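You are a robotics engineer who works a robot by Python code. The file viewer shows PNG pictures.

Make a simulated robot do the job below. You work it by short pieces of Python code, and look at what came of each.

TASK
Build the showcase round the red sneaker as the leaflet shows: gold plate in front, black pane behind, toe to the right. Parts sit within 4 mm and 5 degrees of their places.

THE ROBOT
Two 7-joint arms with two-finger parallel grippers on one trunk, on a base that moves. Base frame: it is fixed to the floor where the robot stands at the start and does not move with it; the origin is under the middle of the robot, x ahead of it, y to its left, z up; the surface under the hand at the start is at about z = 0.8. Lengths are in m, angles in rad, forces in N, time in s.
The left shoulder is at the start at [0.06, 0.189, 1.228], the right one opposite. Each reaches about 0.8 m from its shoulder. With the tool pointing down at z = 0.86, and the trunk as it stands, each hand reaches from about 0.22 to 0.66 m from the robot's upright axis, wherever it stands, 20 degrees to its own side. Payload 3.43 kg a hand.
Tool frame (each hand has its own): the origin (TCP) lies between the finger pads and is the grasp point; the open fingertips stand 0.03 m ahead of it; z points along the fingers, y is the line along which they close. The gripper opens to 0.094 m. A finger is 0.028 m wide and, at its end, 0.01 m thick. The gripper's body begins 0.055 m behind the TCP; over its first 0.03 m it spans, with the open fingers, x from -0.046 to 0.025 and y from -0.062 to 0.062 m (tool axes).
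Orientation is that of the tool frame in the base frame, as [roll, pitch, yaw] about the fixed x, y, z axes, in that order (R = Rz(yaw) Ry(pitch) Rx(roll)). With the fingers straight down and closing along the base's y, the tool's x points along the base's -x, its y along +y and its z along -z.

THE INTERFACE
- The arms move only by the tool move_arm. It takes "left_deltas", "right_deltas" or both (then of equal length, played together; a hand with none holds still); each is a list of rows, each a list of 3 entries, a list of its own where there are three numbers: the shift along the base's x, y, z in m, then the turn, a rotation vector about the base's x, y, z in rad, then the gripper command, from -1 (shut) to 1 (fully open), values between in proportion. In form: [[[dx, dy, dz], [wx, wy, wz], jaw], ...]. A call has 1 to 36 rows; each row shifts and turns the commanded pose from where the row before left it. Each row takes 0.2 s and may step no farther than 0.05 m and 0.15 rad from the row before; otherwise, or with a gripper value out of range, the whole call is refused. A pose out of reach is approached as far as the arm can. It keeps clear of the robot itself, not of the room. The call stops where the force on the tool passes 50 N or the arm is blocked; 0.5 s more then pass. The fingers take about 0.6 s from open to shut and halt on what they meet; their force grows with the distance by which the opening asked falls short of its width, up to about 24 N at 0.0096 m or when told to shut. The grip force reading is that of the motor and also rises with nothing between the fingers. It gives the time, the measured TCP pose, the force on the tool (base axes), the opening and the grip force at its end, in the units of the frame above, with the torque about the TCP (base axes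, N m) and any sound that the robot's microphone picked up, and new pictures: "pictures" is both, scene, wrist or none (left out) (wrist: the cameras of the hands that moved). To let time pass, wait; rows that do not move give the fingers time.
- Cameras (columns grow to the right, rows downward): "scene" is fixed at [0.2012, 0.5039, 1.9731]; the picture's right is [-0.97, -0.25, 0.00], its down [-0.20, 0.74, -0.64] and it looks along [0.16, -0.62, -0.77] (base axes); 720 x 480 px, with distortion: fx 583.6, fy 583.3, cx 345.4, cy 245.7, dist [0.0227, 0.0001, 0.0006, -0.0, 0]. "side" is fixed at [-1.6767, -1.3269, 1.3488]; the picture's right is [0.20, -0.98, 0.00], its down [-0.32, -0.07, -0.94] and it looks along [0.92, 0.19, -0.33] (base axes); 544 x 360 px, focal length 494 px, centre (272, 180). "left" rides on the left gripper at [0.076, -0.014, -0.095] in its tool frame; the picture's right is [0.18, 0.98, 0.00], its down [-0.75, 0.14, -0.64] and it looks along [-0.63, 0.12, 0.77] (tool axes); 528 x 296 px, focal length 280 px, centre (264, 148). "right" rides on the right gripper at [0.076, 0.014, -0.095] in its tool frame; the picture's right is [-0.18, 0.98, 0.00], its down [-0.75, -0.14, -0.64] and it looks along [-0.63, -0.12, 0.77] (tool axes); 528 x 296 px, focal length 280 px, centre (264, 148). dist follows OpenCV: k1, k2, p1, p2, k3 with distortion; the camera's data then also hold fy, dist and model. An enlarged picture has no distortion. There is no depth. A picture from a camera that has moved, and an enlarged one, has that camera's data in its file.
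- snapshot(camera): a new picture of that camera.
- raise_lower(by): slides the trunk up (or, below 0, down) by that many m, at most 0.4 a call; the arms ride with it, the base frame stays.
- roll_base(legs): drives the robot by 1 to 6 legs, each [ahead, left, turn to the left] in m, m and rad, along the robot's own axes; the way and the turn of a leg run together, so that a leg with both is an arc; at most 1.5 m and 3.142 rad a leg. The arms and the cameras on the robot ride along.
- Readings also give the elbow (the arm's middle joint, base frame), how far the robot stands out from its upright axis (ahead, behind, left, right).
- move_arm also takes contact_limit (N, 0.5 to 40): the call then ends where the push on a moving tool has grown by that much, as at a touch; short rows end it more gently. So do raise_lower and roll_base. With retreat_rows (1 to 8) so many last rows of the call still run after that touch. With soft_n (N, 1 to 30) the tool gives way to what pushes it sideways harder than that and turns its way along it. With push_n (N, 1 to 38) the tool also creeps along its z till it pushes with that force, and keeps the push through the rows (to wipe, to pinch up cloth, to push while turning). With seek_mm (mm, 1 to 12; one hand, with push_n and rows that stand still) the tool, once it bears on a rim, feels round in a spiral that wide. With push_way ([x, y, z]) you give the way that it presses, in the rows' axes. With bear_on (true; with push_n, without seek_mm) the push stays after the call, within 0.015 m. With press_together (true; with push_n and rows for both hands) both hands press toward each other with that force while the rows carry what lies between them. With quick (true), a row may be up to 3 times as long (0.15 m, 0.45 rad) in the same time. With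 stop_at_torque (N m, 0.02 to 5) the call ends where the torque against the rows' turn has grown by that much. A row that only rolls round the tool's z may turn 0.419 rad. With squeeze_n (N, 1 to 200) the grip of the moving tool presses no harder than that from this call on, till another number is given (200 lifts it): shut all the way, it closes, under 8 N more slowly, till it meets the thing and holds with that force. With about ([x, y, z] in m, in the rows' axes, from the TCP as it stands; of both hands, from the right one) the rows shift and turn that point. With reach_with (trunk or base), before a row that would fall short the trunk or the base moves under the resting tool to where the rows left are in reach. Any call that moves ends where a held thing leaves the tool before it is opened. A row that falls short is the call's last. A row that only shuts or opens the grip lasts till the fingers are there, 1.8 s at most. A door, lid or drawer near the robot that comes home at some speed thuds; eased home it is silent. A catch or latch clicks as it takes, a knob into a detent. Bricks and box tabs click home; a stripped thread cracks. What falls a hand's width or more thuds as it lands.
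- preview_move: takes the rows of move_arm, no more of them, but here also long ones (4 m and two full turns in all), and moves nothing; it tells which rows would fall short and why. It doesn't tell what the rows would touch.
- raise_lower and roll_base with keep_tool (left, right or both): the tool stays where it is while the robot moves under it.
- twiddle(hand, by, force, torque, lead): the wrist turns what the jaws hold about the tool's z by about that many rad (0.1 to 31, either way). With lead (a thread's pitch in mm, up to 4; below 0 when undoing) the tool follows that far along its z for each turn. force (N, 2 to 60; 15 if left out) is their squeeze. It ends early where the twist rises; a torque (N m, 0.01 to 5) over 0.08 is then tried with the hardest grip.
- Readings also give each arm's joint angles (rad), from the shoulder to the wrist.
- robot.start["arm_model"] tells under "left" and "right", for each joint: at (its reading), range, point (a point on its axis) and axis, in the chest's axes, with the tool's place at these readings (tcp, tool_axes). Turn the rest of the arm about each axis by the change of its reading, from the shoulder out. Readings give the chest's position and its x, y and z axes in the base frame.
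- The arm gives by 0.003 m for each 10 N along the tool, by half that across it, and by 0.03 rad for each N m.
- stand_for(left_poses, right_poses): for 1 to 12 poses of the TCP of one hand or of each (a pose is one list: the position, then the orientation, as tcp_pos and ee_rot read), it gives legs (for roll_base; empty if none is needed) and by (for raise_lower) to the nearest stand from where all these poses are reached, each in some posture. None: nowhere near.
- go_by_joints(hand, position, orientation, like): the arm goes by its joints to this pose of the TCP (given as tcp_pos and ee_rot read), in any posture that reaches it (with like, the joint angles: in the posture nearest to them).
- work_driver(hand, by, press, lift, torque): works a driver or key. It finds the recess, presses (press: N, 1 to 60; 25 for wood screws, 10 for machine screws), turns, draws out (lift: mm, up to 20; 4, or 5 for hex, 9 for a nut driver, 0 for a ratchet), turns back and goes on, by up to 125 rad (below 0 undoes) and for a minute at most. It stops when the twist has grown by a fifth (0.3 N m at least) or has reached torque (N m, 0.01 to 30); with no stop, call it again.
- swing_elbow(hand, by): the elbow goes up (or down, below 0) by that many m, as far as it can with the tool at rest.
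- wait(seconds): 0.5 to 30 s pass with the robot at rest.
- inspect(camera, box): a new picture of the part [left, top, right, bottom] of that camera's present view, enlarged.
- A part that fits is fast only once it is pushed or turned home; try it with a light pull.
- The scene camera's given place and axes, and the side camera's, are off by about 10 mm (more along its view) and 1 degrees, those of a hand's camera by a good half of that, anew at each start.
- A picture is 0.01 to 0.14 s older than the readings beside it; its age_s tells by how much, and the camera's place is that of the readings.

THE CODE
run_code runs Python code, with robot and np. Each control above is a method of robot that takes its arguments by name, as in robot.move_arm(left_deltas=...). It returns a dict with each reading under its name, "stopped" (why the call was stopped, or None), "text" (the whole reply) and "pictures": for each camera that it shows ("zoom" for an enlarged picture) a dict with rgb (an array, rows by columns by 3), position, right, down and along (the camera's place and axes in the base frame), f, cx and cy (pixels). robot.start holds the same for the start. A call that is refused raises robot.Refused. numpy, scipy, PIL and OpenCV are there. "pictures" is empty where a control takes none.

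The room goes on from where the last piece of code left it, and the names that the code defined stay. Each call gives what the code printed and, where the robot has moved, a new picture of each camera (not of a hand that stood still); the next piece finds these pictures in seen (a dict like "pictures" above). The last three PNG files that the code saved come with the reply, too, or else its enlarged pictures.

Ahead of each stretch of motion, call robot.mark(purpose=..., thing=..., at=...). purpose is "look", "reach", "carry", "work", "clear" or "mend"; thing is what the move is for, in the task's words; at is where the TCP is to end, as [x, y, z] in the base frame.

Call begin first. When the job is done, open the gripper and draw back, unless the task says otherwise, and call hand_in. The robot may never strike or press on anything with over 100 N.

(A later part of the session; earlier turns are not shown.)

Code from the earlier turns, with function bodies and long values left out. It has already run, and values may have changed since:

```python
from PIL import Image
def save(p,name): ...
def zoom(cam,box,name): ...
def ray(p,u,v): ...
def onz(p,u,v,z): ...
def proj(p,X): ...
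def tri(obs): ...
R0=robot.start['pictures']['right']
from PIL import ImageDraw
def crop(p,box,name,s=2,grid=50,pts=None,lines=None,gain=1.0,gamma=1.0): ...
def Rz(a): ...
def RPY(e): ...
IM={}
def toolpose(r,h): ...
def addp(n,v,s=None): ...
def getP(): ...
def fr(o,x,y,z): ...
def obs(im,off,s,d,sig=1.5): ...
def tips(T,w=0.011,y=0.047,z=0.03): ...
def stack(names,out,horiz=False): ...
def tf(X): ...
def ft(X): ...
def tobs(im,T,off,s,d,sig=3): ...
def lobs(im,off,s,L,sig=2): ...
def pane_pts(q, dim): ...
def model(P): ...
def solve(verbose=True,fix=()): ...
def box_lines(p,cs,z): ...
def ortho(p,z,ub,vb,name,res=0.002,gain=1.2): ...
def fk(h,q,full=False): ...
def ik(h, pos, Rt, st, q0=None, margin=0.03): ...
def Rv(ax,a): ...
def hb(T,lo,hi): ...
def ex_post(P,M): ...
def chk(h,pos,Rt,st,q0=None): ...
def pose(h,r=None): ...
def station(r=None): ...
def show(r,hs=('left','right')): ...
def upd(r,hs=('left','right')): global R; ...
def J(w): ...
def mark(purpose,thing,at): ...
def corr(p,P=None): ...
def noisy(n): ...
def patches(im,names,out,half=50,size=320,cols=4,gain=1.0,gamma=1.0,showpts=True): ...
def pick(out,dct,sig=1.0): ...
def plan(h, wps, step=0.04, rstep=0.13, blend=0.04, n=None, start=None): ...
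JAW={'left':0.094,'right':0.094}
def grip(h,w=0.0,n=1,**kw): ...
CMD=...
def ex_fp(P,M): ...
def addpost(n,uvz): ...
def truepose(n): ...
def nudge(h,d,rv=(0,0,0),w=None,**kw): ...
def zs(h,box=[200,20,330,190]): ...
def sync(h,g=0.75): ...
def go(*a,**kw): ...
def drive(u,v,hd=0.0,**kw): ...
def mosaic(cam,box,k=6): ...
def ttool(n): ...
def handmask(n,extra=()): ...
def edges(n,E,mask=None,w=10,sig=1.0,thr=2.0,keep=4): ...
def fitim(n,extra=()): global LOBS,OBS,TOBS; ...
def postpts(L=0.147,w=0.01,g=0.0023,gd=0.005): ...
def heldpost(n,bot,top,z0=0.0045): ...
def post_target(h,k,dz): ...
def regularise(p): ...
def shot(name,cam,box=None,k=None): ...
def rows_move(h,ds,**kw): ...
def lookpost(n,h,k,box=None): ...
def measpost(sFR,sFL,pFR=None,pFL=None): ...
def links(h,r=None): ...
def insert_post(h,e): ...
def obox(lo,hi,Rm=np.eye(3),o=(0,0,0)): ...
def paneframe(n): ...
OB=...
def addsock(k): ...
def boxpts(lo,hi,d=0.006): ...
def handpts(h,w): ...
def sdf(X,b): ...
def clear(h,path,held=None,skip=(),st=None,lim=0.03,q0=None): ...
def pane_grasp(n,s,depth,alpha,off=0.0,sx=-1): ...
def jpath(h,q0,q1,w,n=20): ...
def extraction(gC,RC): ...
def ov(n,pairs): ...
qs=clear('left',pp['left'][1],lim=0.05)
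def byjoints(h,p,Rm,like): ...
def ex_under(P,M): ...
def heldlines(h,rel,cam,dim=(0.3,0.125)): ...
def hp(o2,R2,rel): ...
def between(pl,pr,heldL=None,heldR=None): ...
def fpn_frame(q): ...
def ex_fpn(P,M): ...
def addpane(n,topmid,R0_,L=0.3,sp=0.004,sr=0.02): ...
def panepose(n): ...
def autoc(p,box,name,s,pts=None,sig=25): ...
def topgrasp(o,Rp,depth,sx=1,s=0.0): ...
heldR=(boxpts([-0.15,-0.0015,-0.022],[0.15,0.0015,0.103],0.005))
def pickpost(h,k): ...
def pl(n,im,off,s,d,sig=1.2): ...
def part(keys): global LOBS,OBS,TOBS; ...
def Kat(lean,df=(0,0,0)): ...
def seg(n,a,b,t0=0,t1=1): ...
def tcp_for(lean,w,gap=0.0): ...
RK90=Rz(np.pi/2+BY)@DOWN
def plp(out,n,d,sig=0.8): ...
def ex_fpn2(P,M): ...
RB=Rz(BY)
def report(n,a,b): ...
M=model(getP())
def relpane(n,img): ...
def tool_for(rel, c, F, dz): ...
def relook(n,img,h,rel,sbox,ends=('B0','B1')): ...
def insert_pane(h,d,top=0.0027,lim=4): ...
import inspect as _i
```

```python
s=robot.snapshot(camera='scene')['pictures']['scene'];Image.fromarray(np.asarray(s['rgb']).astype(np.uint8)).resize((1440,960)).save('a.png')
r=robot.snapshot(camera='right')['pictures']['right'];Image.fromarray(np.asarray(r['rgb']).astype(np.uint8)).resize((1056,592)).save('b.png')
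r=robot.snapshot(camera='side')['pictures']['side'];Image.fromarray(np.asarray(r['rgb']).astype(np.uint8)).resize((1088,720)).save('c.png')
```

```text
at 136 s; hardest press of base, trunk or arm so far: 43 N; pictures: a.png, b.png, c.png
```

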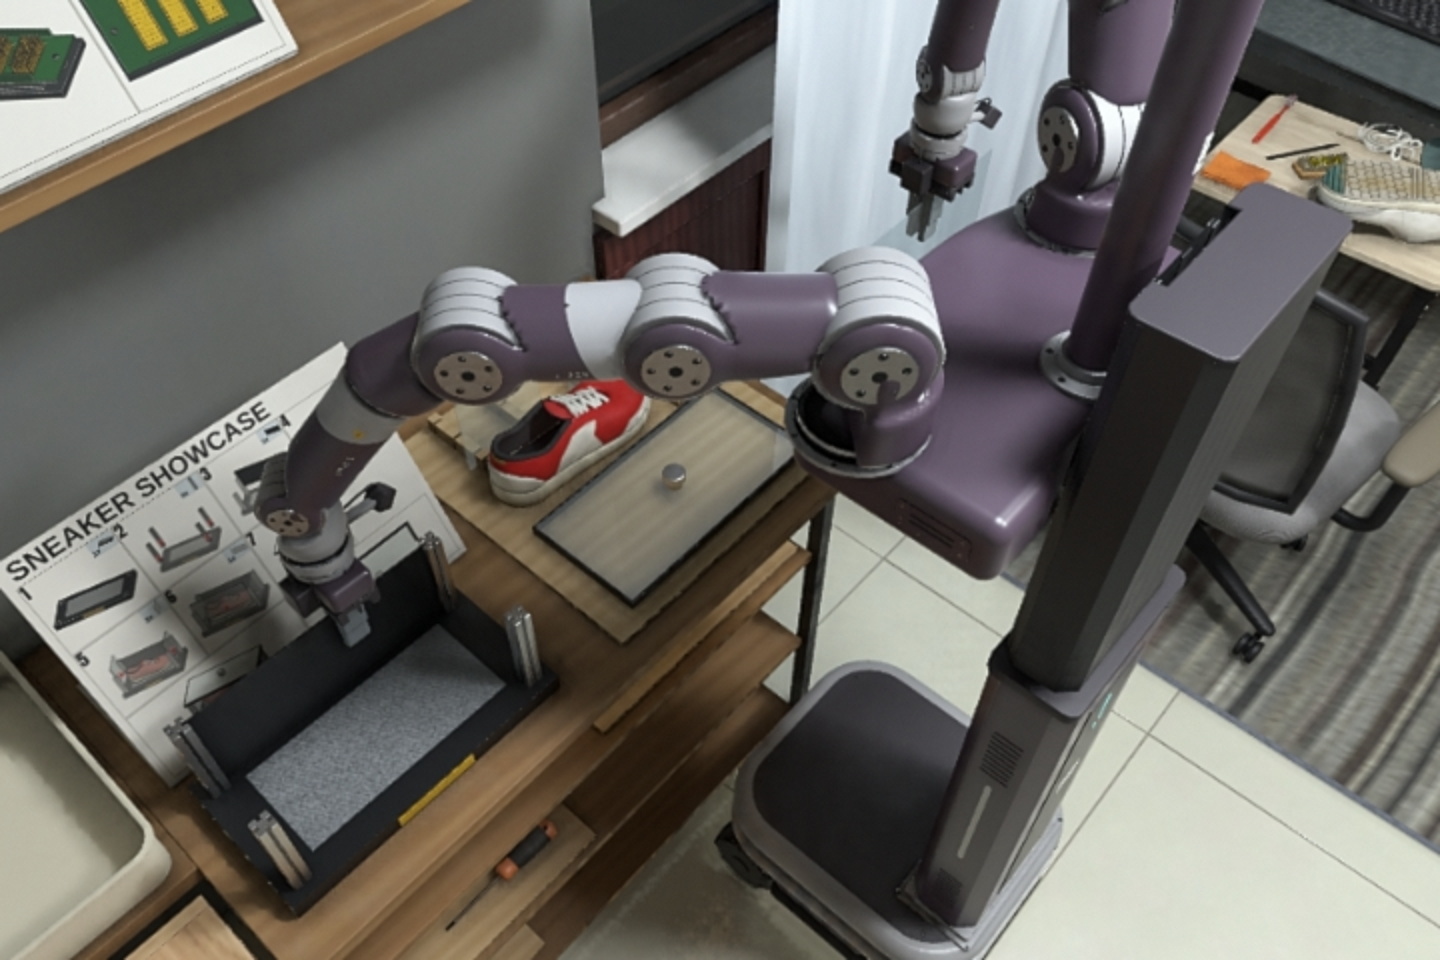

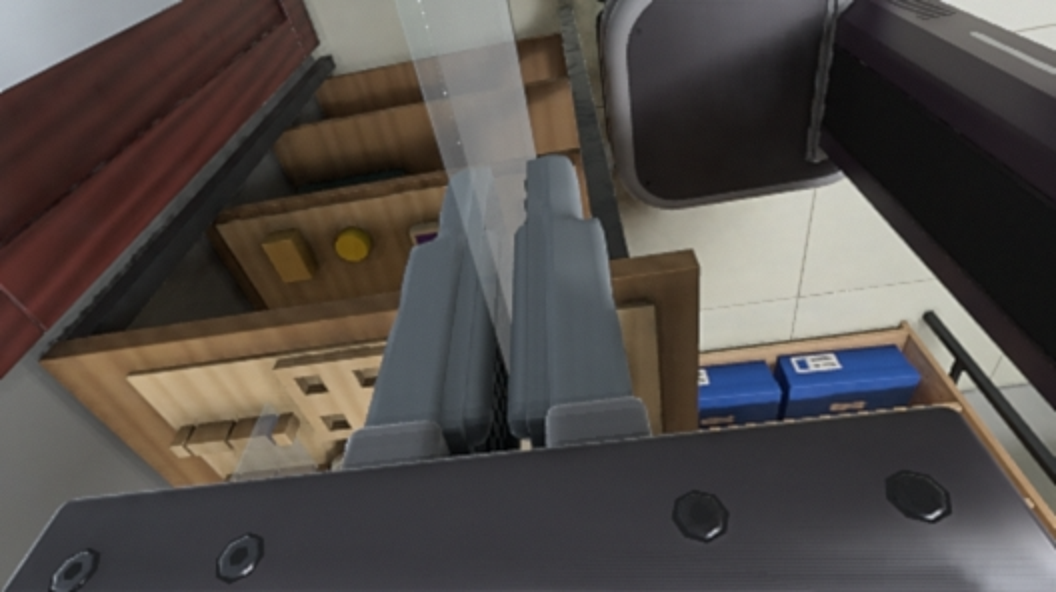

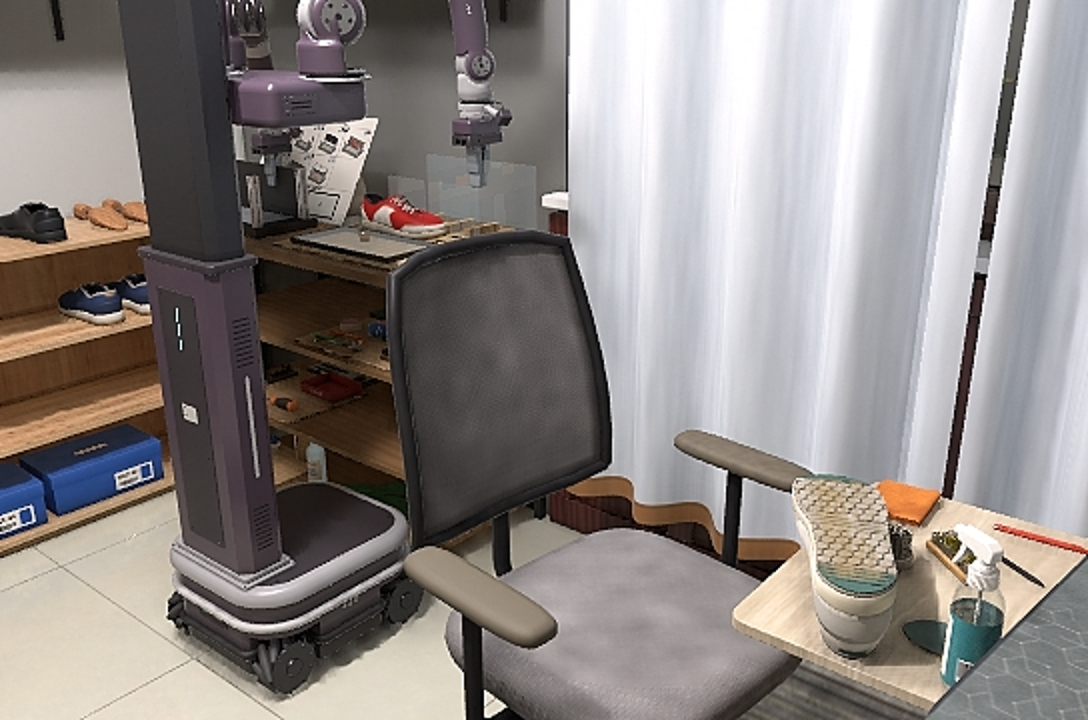

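```python
names=['MS','MD','MR','L1','R17','L18','L24','L25','L29','L32','S25']
cs=boxpts((0.72,-0.275,0.806),(0.83,0.005,0.90),0.02)
for n in list(IM):
    p=corr(IM[n]);X=ft(cs);z=(X-p['position'])@p['along']
    q=proj(p,X);H_,W_=p['rgb'].shape[:2];fr=((z>0.03)&(q[:,0]>0)&(q[:,0]<W_)&(q[:,1]>0)&(q[:,1]<H_)).mean()
    if fr>0.3: print(n,IM[n]['cam'],round(fr,2),tf(p['position']).round(3),q.min(0).round(),q.max(0).round(),(W_,H_))
def sheet(names,out,cs,size=640,cols=3,gain=1.15,gamma=0.85,extra=None):
    rows=(len(names)+cols-1)//cols;o=Image.new('RGB',(cols*size,rows*size));d=ImageDraw.Draw(o);info={}
    for i,n in enumerate(names):
        p=corr(IM[n]);q=proj(p,ft(cs));H_,W_=p['rgb'].shape[:2];lo=np.maximum(q.min(0),0);hi=np.minimum(q.max(0),[W_,H_]);c=(lo+hi)/2;hf=int(max(hi-lo)/2+5)
        l,t=int(c[0]-hf),int(c[1]-hf);s=size/(2*hf)
        a=np.asarray(Image.fromarray(np.asarray(p['rgb']).astype(np.uint8)).crop((l,t,l+2*hf,t+2*hf)).resize((size,size),Image.BICUBIC))/255.
        x0,y0=(i%cols)*size,(i//cols)*size;o.paste(Image.fromarray(np.clip(a**gamma*gain*255,0,255).astype(np.uint8)),(x0,y0));d.text((x0+3,y0+3),n,fill=(255,255,0));info[n]=(l,t,s,x0,y0)
        if extra is not None:
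            for X,col in extra:
                for u,v in proj(p,ft(X)):
                    x,y=(u-l)*s,(v-t)*s
                    if 0<x<size and 0<y<size: d.ellipse([x0+x-1,y0+y-1,x0+x+1,y0+y+1],fill=col)
    o.save(out);return info
SH=sheet(['MS','MD','MR','L1','R17','L18'],'a.png',cs)
SH2=sheet(['L24','L25','L29','L32','S25'],'b.png',cs)
```

```text
MS scene 1.0 [-0.044  0.539  1.972] [1392.  415.] [2045. 1035.] (2880, 2340)
MD side 1.0 [-0.892 -1.945  1.337] [689. 446.] [1026.  620.] (1320, 900)
MR right 1.0 [ 0.413 -0.259  1.144] [713. 601.] [1488. 1057.] (2112, 1184)
L1 left 0.85 [ 0.621 -0.013  1.177] [-231. -112.] [1043.  534.] (2112, 920)
S1 scene 0.72 [-0.044  0.539  1.972] [912. 115.] [1565.  735.] (1380, 1980)
L2 left 0.46 [ 0.661 -0.308  1.096] [530.  -0.] [1992.  752.] (1080, 920)
L3 left 0.39 [ 0.661 -0.309  1.036] [537.  81.] [2375.  957.] (1080, 920)
L4 left 0.41 [ 0.662 -0.308  1.049] [532.  61.] [2267.  906.] (1080, 920)
L5 left 0.39 [0.468 0.029 1.13 ] [-775.  410.] [333. 931.] (1080, 920)
S5 scene 0.6 [-0.044  0.539  1.972] [ -48. -245.] [605. 375.] (720, 780)
D5 side 1.0 [-0.892 -1.945  1.337] [389. 206.] [726. 380.] (900, 480)
MR_t right 1.0 [ 0.413 -0.259  1.144] [714. 601.] [1489. 1057.] (2112, 1184)
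L2_t left 0.46 [ 0.662 -0.307  1.096] [529.  -4.] [1990.  749.] (1080, 920)
R17 right 0.67 [ 0.505 -0.233  1.189] [-530. -351.] [655. 705.] (1320, 1000)
S17 scene 1.0 [-0.044  0.539  1.972] [252. 235.] [905. 855.] (1080, 1200)
L18 left 0.45 [0.435 0.139 0.948] [-411. -524.] [506. 428.] (1080, 920)
L19 left 0.44 [0.484 0.1   0.909] [-620. -560.] [501. 554.] (1080, 920)
D20 side 0.44 [-0.892 -1.945  1.337] [389. 146.] [726. 320.] (540, 360)
D21 side 0.98 [-0.892 -1.945  1.337] [389. 206.] [726. 380.] (720, 450)
S22 scene 0.34 [-0.044  0.539  1.972] [ 192. -365.] [845. 255.] (720, 660)
L24 left 0.36 [0.631 0.127 1.131] [-1481.  -267.] [559. 532.] (2112, 920)
L25 left 0.85 [ 0.664 -0.35   1.132] [658. -10.] [1990.  675.] (1592, 920)
S25 scene 1.0 [-0.044  0.539  1.972] [972. 175.] [1625.  795.] (1800, 2040)
L29 left 0.54 [ 0.712 -0.309  1.092] [ 563. -264.] [2308.  615.] (1592, 800)
L33 left 0.3 [0.667 0.067 0.998] [-1455.   -72.] [483. 931.] (1080, 920)
at 136 s; hardest press of base, trunk or arm so far: 43 N; pictures: a.png, b.png
```

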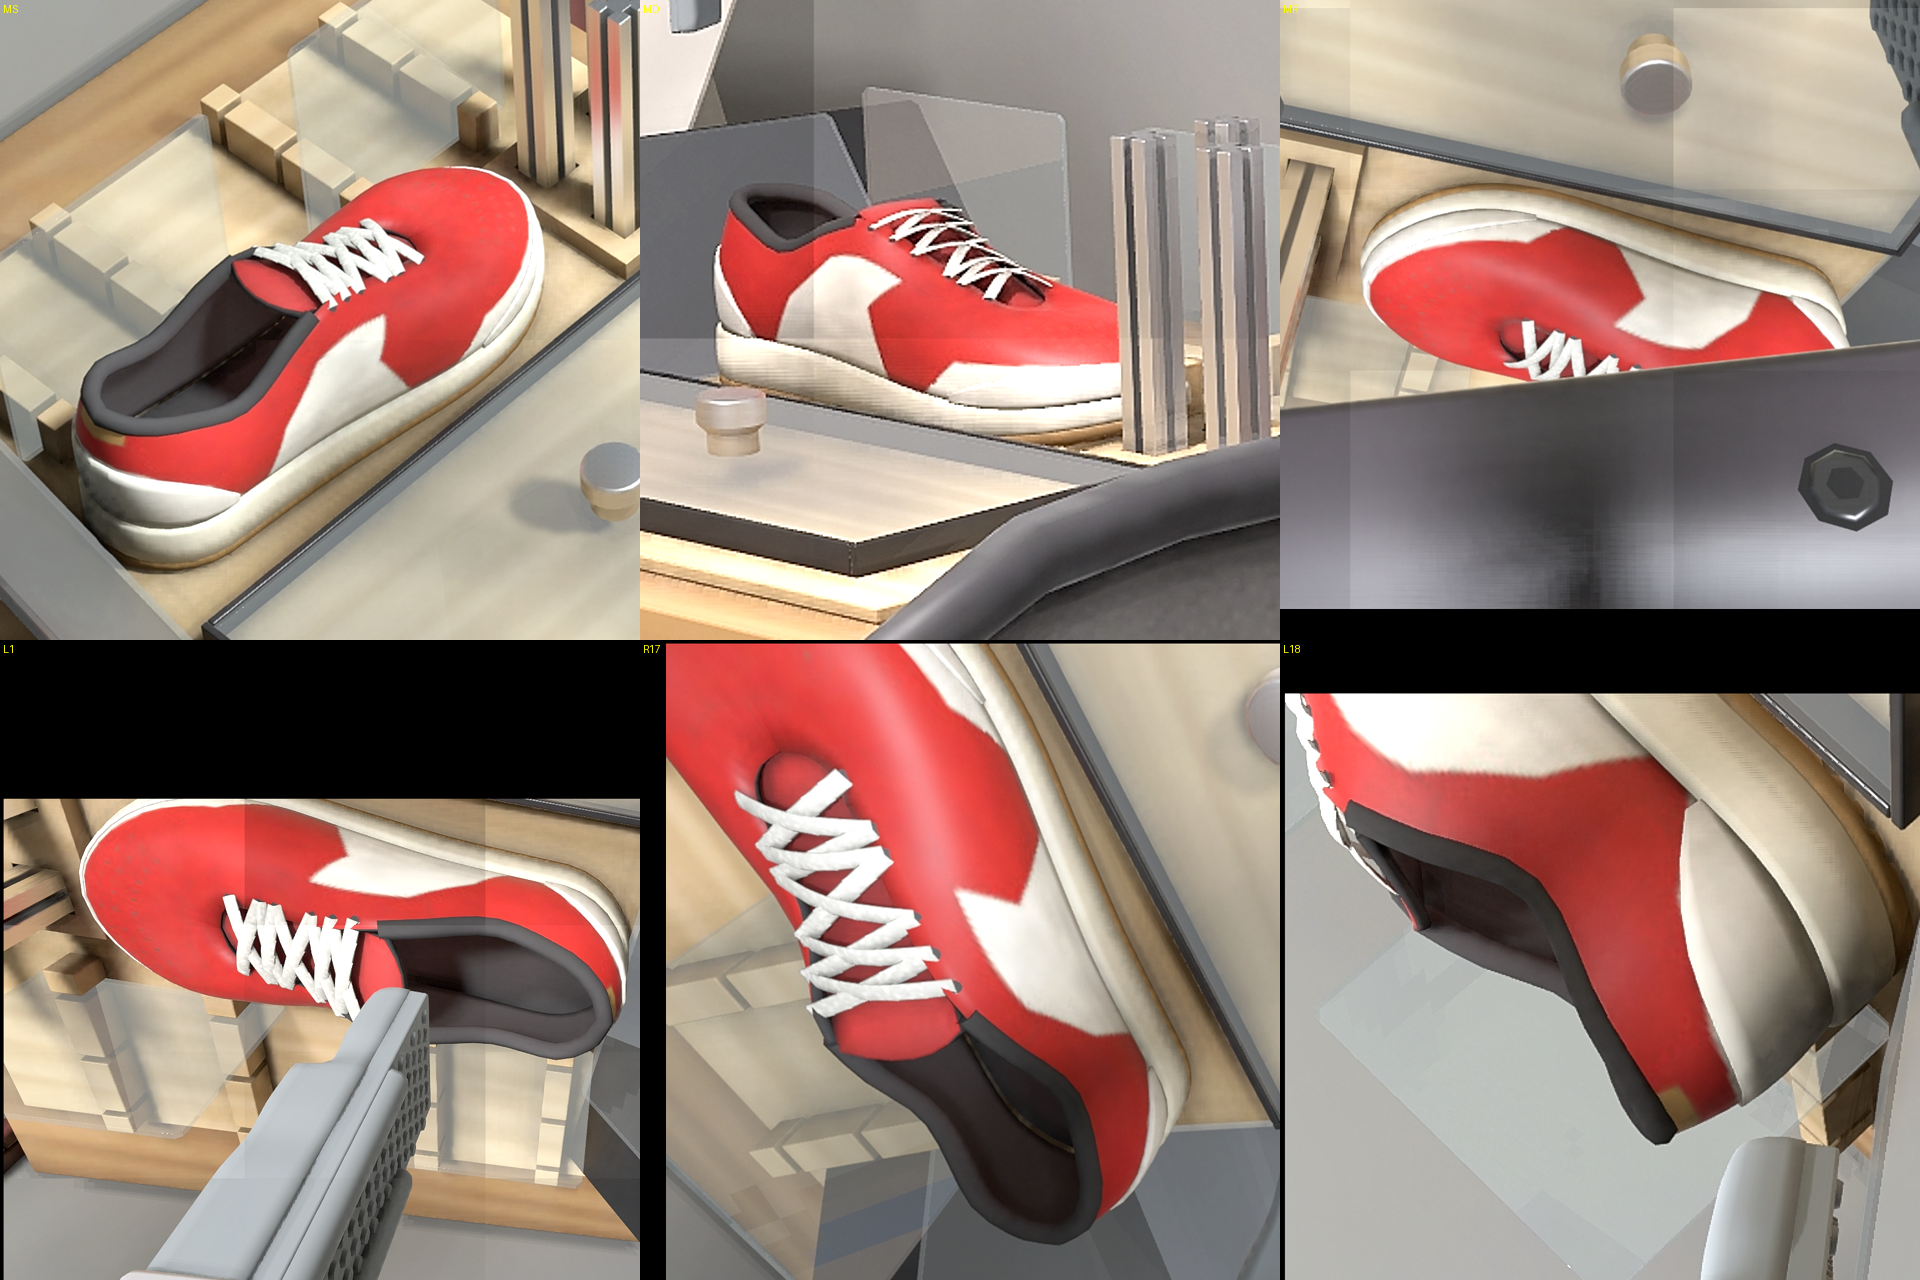

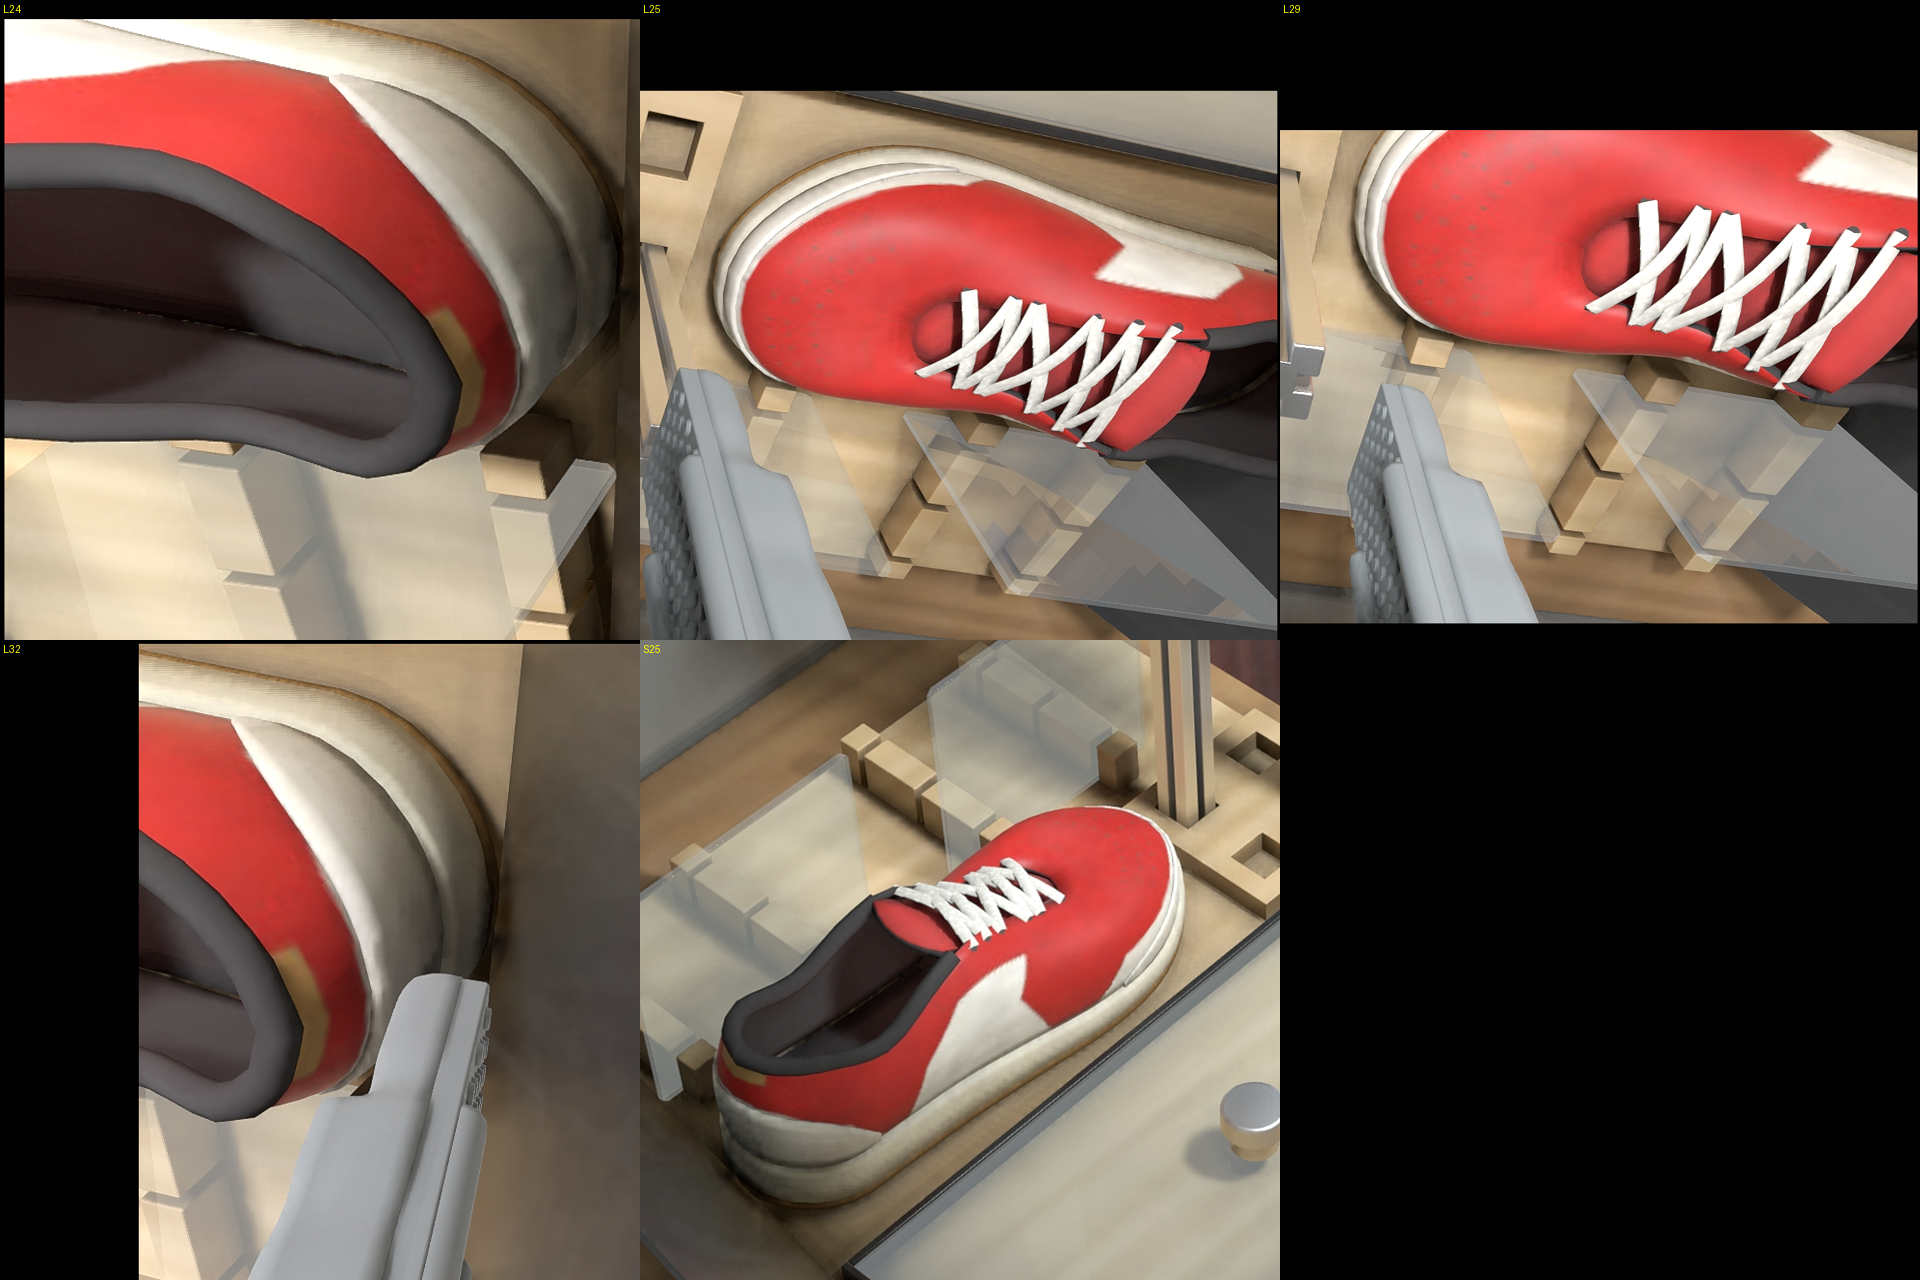

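```python
def shpx(info,n,x,y):
    l,t,s,x0,y0=info[n];return (corr(IM[n]),l+(x-x0)/s,t+(y-y0)/s)
SHI={**SH,**SH2}
F_={'A':{'MS':(383,315),'MD':(899,283),'MR':(1615,326),'L1':(311,881),'R17':(955,889),'L25':(1096,276),'S25':(1025,955),'L29':(1800,179)},
'B':{'MS':(381,361),'MD':(868,308),'MR':(1643,298),'L1':(346,855),'R17':(1023,903),'L25':(1123,246),'S25':(1021,999),'L29':(1831,146)},
'C':{'MS':(243,493),'MD':(752,338),'MR':(1790,297),'R17':(1149,1066),'L18':(1694,800),'L24':(331,77),'L32':(232,720),'S25':(884,1133)},
'D':{'MS':(314,314),'L1':(378,928),'R17':(967,1020),'L25':(1208,338),'S25':(957,957),'MD':(857,220),'L18':(1349,815)},
'E':{'MS':(232,256),'R17':(826,1040),'L25':(1112,452),'S25':(872,897),'L29':(1815,395)},
'tab':{'MS':(124,441),'S25':(765,1080),'L24':(438,313),'L32':(285,951),'L18':(1670,1088),'L1':(609,989)},
'laceN':{'MS':(420,262),'L1':(228,895),'R17':(843,776),'L25':(969,291),'S25':(1062,900),'L29':(1647,202)},
'laceF':{'MS':(366,220),'R17':(737,797),'L25':(919,373),'S25':(1008,861),'L29':(1589,308)},
}
SF={}
for k,d in F_.items():
    X,e=tri([shpx(SHI,n,*xy) for n,xy in d.items()]);SF[k]=tf(X);print(k,tf(X).round(4),(np.array(e)*1000).round(1))
ims=[]
for n,z in [('L25',0.826),('L1',0.826),('MS',0.826),('MR',0.826)]:
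    ims.append(ortho(corr(IM[n]),z,(0.70,0.88),(-0.29,0.02),'t.png',res=0.0004,gain=1.1))
o=Image.new('RGB',(ims[0].width*2,ims[0].height*2))
for i,m in enumerate(ims): o.paste(m,((i%2)*m.width,(i//2)*m.height))
o.save('a.png')
for k in['shoeA','shoeB','E1','E2','rack','holder']: print(k,OB[k][0]-OB[k][2],OB[k][0]+OB[k][2])
```

```text
A [ 0.7427 -0.1347  0.8729] [0.5 1.4 0.9 0.5 0.6 0.2 0.7 0.4]
B [ 0.7334 -0.1225  0.8608] [0.6 0.2 0.7 0.5 0.9 0.4 0.4 0.8]
C [ 0.7375 -0.0391  0.8379] [1.  1.7 0.8 0.9 1.6 0.3 1.2 1.2]
D [ 0.7489 -0.1005  0.8956] [0.9 0.6 1.3 0.3 1.3 0.3 1. ]
E [ 0.8009 -0.1013  0.896 ] [0.7 1.2 1.  0.6 0.8]
tab [ 0.7629 -0.0012  0.887 ] [0.2 0.5 0.2 1.1 1.  0.6]
laceN [ 0.7584 -0.1737  0.867 ] [0.8 0.9 0.5 0.3 0.5 0.3]
laceF [ 0.7948 -0.175   0.8676] [0.3 0.6 0.1 0.8 0.3]
shoeA [ 0.735 -0.15   0.806] [ 0.825 -0.003  0.897]
shoeB [ 0.725 -0.268  0.806] [ 0.825 -0.15   0.865]
E1 [ 0.845 -0.136  0.806] [0.851 0.    0.933]
E2 [ 0.845 -0.319  0.806] [ 0.851 -0.183  0.933]
rack [ 0.83  -0.305  0.806] [ 0.945 -0.013  0.835]
holder [ 0.72  -0.364  0.806] [ 0.816 -0.267  0.817]
at 136 s; hardest press of base, trunk or arm so far: 43 N; pictures: t.png, a.png
```

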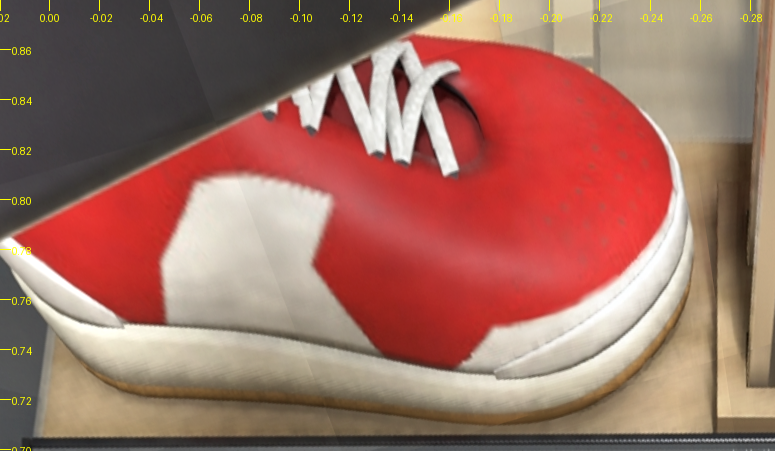

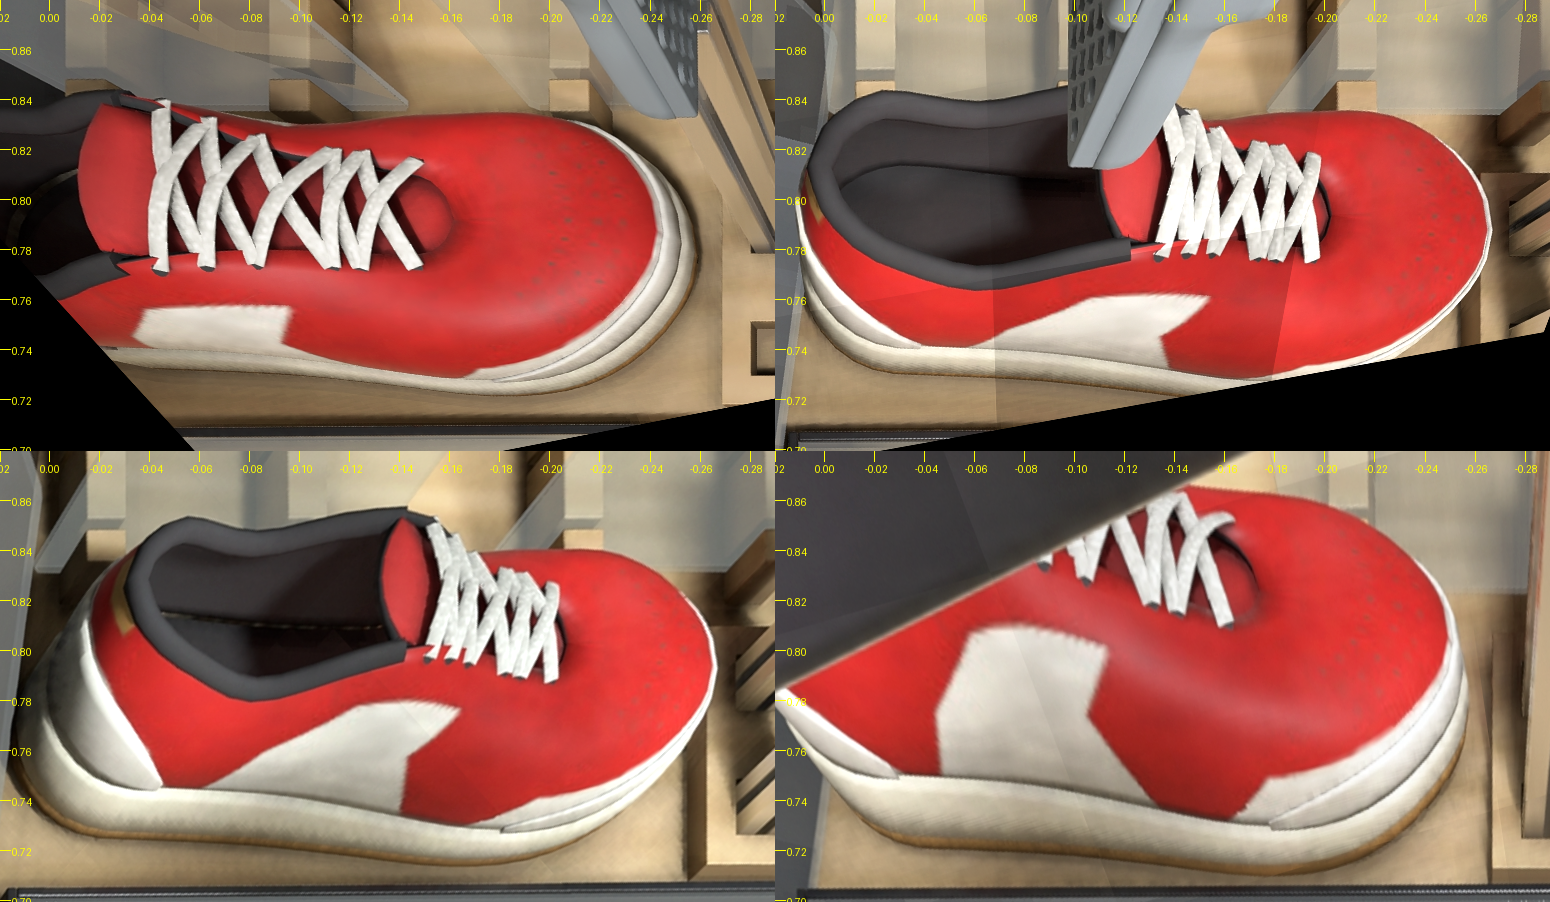

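```python
ims=[]
for n,z in [('L29',0.84),('L25',0.84),('L24',0.84),('L32',0.84)]:
    ims.append(ortho(corr(IM[n]),z,(0.70,0.88),(-0.29,0.02),'t.png',res=0.0004,gain=1.1))
o=Image.new('RGB',(ims[0].width*2,ims[0].height*2))
for i,m in enumerate(ims): o.paste(m,((i%2)*m.width,(i//2)*m.height))
o.save('a.png')
M=model(getP())
A_,B_=tf(M['tBL']),tf(M['tBR']);cB=(A_+B_)/2
OB['black']=obox((-0.0015,-0.149,0.825),(0.0015,0.149,0.951),RB,(cB[0],cB[1],0))
p0,R0=CMD['left']
RS=Rz(0.0)@RK90
JAW0=JAW['left'];JAW['left']=0.024
wp=[(p0+[0,0,0.085],R0,0.024),((0.776,-0.10,1.0),RS,0.094),((0.776,-0.10,0.868),RS,0.094),((0.776,-0.10,1.04),RS,0.08),((0.624,0.343,1.04),RS,0.08),((0.624,0.343,0.887),RS,0.08)]
pv=go(left=wp,preview=True,step=0.05);JAW['left']=JAW0
qs=clear('left',pv['left'][1],skip=('shoeA','shoeB'))
print(np.array(qs).round(2))
print(OB['table'][0]-OB['table'][2],OB['table'][0]+OB['table'][2])
```

```text
Traceback (most recent call last):
  File "code100", line 7, in <module>
    M=model(getP())
  File "code15", line 14, in model
    M=_model0(P)
  File "code11", line 33, in model
    M['b'+k]=fr(b,a*d[0],c*d[1],zt+d[2]);M['bb'+k]=fr(b,a*d[0],c*d[1],zt)
             ~~^^^^^^^^^^^^^^^^^^^^^^^^^
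TypeError: 'numpy.float64' object is not callable
at 136 s; hardest press of base, trunk or arm so far: 43 N; pictures: t.png, a.png
```

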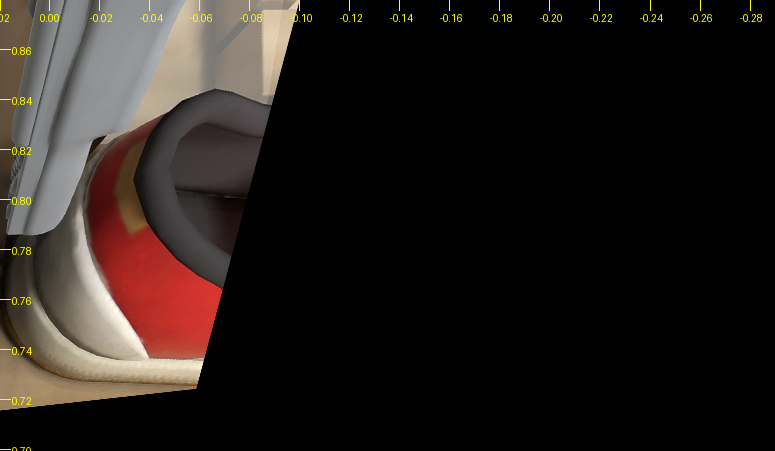

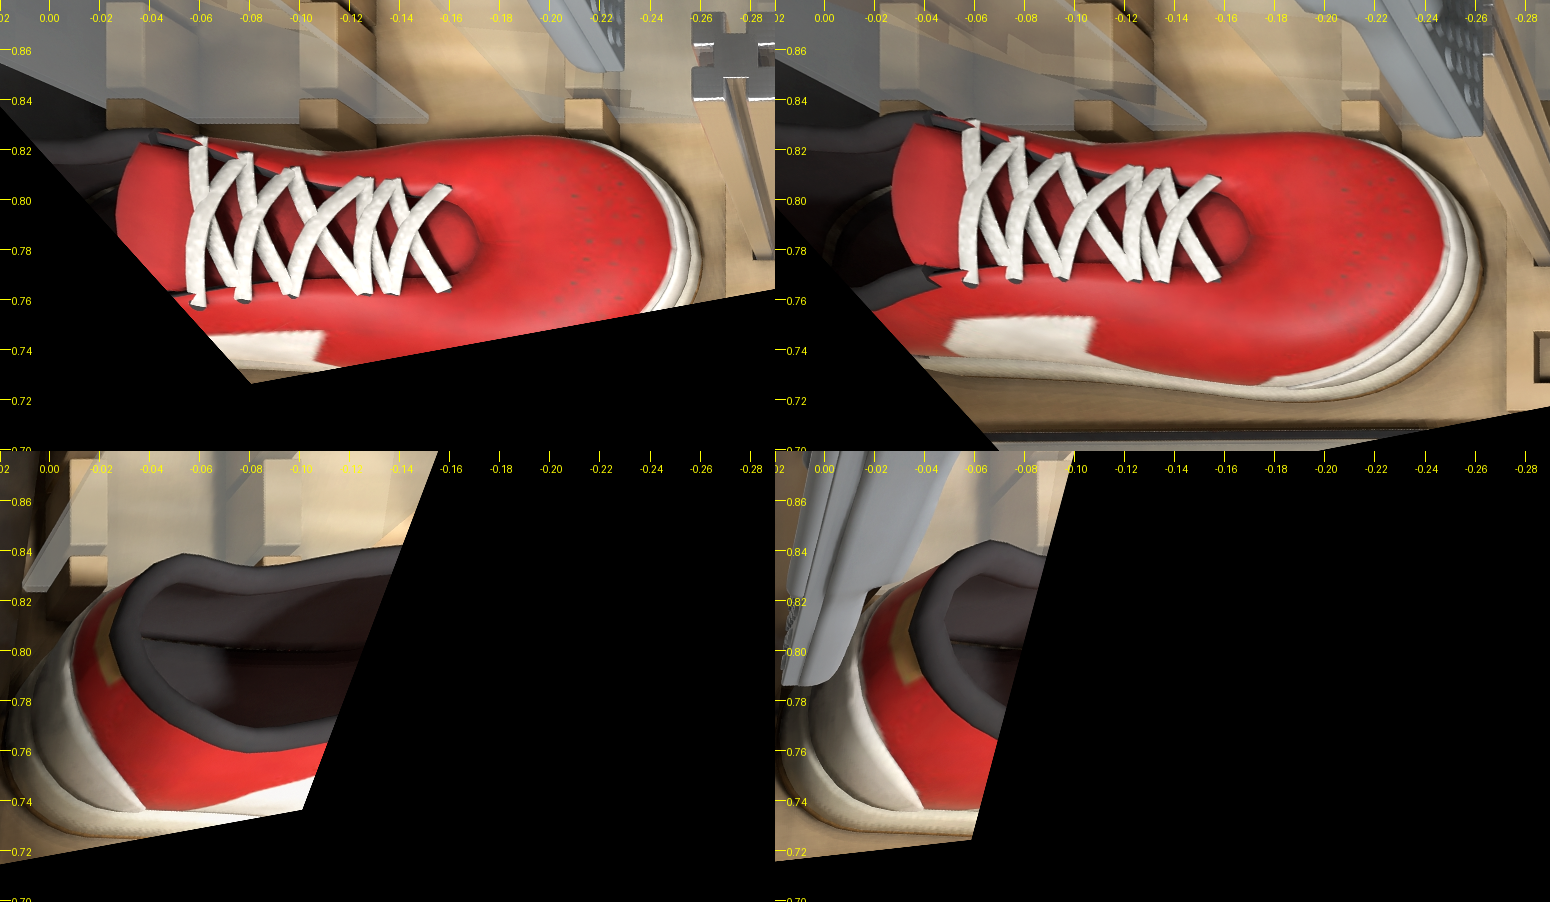

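```python
import linecache,re,types
defs={}
for i in range(1,110):
    L_=linecache.getlines('code%d'%i)
    for j,l_ in enumerate(L_):
        m_=re.match(r'def (\w+)\(',l_)
        if m_: defs[m_.group(1)]=(i,j)
print([k for k in defs if not isinstance(globals().get(k),types.FunctionType)])
i,j=defs['fr'];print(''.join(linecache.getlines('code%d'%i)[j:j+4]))
print(sorted(defs))
```

```text
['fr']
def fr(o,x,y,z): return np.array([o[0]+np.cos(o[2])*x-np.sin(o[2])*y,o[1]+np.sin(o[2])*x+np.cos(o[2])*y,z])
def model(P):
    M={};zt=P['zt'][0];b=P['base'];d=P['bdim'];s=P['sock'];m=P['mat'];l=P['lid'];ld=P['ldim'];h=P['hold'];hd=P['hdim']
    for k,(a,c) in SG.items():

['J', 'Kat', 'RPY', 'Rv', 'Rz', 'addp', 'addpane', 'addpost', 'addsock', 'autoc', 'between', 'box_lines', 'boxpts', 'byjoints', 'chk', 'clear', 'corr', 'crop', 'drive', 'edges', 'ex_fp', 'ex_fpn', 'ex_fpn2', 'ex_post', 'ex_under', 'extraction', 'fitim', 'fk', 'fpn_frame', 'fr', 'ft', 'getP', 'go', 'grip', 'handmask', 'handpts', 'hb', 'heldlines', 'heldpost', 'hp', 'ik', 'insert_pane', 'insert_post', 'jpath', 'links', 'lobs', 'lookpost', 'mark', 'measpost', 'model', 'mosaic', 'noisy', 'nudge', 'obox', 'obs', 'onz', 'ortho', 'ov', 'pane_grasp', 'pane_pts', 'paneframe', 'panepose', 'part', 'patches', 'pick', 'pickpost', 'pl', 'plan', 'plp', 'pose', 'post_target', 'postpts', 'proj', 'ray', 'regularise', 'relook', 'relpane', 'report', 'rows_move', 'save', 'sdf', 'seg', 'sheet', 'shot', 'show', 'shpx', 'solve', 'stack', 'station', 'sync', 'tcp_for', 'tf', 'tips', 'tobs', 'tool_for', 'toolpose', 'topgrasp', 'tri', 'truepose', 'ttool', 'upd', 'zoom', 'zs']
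at 136 s; hardest press of base, trunk or arm so far: 43 N; pictures: none, as the robot has not moved
```

```python
def fr(o,x,y,z): return np.array([o[0]+np.cos(o[2])*x-np.sin(o[2])*y,o[1]+np.sin(o[2])*x+np.cos(o[2])*y,z])
M=model(getP())
A_,B_=tf(M['tBL']),tf(M['tBR']);cB=(A_+B_)/2
OB['black']=obox((-0.0015,-0.149,0.825),(0.0015,0.149,0.951),RB,(cB[0],cB[1],0))
p0,R0=CMD['left']
RS=Rz(0.0)@RK90
JAW0=JAW['left'];JAW['left']=0.024
wp=[(p0+[0,0,0.085],R0,0.024),((0.775,-0.097,1.0),RS,0.094),((0.775,-0.097,0.868),RS,0.094),((0.775,-0.097,1.04),RS,0.08),((0.624,0.346,1.04),RS,0.08),((0.624,0.346,0.887),RS,0.08)]
pv=go(left=wp,preview=True,step=0.048);JAW['left']=JAW0
qs=clear('left',pv['left'][1],skip=('shoeA','shoeB'))
print(np.array(qs).round(2))
print(OB['table'][0]-OB['table'][2],OB['table'][0]+OB['table'][2])
```

```text
31 every row is in reach
left ik err 0.0 mm q end [ 0.95  1.66 -0.05  0.81 -0.    0.73  0.61] {'hand/E1': (5, 11), 'hand/black': (8, 0), 'hand/rack': (27, 12), 'hand/postBR': (27, 4.5)}
[[ 0.75  1.47 -0.15  1.15 -0.01  0.67  0.81]
 [ 0.75  1.35 -0.16  1.26 -0.01  0.69  0.81]
 [ 0.7   1.25 -0.13  1.37 -0.01  0.65  0.86]
 [ 0.61  1.2  -0.1   1.48 -0.01  0.57  0.95]
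 [ 0.52  1.15 -0.07  1.55 -0.01  0.51  1.04]
 [ 0.42  1.12 -0.05  1.61 -0.01  0.46  1.14]
 [ 0.32  1.11 -0.03  1.64 -0.01  0.43  1.24]
 [ 0.22  1.1  -0.03  1.64 -0.01  0.42  1.35]
 [ 0.11  1.11 -0.03  1.63 -0.    0.42  1.45]
 [ 0.01  1.13 -0.03  1.6  -0.    0.44  1.55]
 [-0.04  1.2  -0.02  1.53 -0.    0.44  1.6 ]
 [-0.05  1.31  0.    1.42 -0.    0.4   1.6 ]
 [-0.05  1.43  0.02  1.31 -0.    0.39  1.6 ]
 [-0.05  1.41  0.02  1.33 -0.    0.39  1.6 ]
 [-0.05  1.28  0.01  1.44 -0.    0.41  1.6 ]
 [-0.05  1.15 -0.    1.54 -0.    0.45  1.6 ]
 [-0.03  1.05 -0.02  1.61 -0.    0.49  1.59]
 [ 0.04  0.98  0.03  1.65 -0.    0.48  1.51]
 [ 0.15  0.95  0.06  1.69 -0.    0.45  1.41]
 [ 0.26  0.93  0.07  1.71 -0.    0.43  1.3 ]
 [ 0.37  0.93  0.08  1.71 -0.    0.43  1.19]
 [ 0.48  0.94  0.07  1.69 -0.    0.44  1.08]
 [ 0.58  0.96  0.06  1.65 -0.    0.47  0.98]
 [ 0.68  1.    0.04  1.59 -0.    0.52  0.88]
 [ 0.77  1.04  0.02  1.5  -0.    0.58  0.79]
 [ 0.86  1.1  -0.    1.38 -0.    0.66  0.7 ]
 [ 0.92  1.19 -0.03  1.25 -0.    0.73  0.63]
 [ 0.95  1.29 -0.02  1.14 -0.    0.73  0.61]
 [ 0.95  1.42 -0.02  1.04 -0.    0.71  0.61]
 [ 0.95  1.58 -0.04  0.9  -0.    0.71  0.61]
 [ 0.95  1.66 -0.05  0.81 -0.    0.73  0.61]]
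[ 0.4765 -0.387   0.77  ] [1.02  0.533 0.8  ]
at 136 s; hardest press of base, trunk or arm so far: 43 N; pictures: scene, side
```

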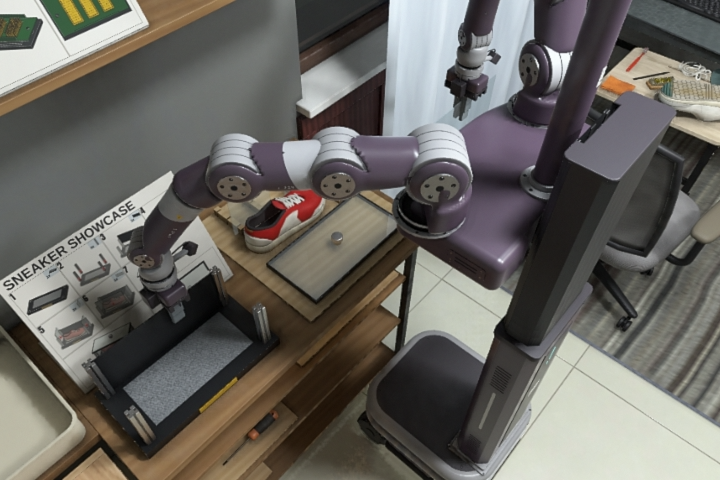

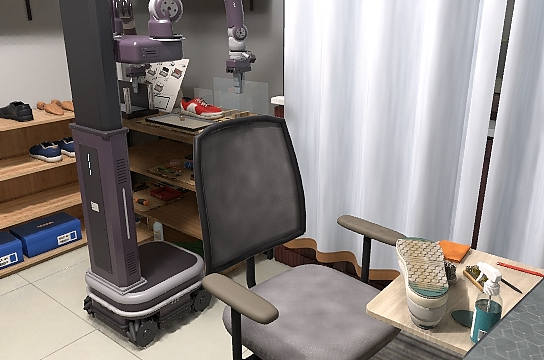

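```python
p0,R0=CMD['left']
mark('clear','black pane',p0+[0,0,0.085])
grip('left',0.024)
mark('reach','red sneaker',(0.775,-0.10,0.955))
go(left=[(p0+[0,0,0.09],R0,0.024),((0.775,-0.10,1.005),RS,0.094),((0.775,-0.10,0.955),RS,0.094)],step=0.048)
shot('L40','left',[0,0,528,296]);shot('S40','scene',[60,170,350,470])
crop(corr(IM['L40']),[0,0,2112,1184],'a.png',s=0.75,grid=100)
patches('S40',['tBL','tBR','tFL','tFR'],'b.png',half=90,size=500,cols=2,gain=1.3,gamma=0.75)
```

```text
t 136.8 stopped None st [ 0.2643 -0.2688  0.0053  1.3252]
  left [0.6948 0.2781 0.9288] rot [ 0.0044 -0.0003  1.5592] F [-0.2 -0.2  0.8] T [-0.01 -0.    0.  ] w 0.024 g 0.1
   ["left joints allow a turn about the tool's z of: [3.84, -2.094]", 'hardest press of base, trunk or arm so far: 43 N', 'stops so far: 1']
t 140.5 stopped None st [ 0.264  -0.2696  0.0053  1.3242]
  left [ 0.773  -0.1024  0.9539] rot [ 0.0028 -0.0035  1.5662] F [-0.1  0.3  0.1] T [-0.02 -0.    0.02] w 0.0938 g 0.1
   ["left joints allow a turn about the tool's z of: [4.538, -1.396]", 'hardest press of base, trunk or arm so far: 43 N', 'stops so far: 1']
   err left [-2.  -2.4 -1.1] [ 0.004  -0.0004  0.0051]
at 141 s; hardest press of base, trunk or arm so far: 43 N; pictures: scene, left, side, a.png, b.png
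```

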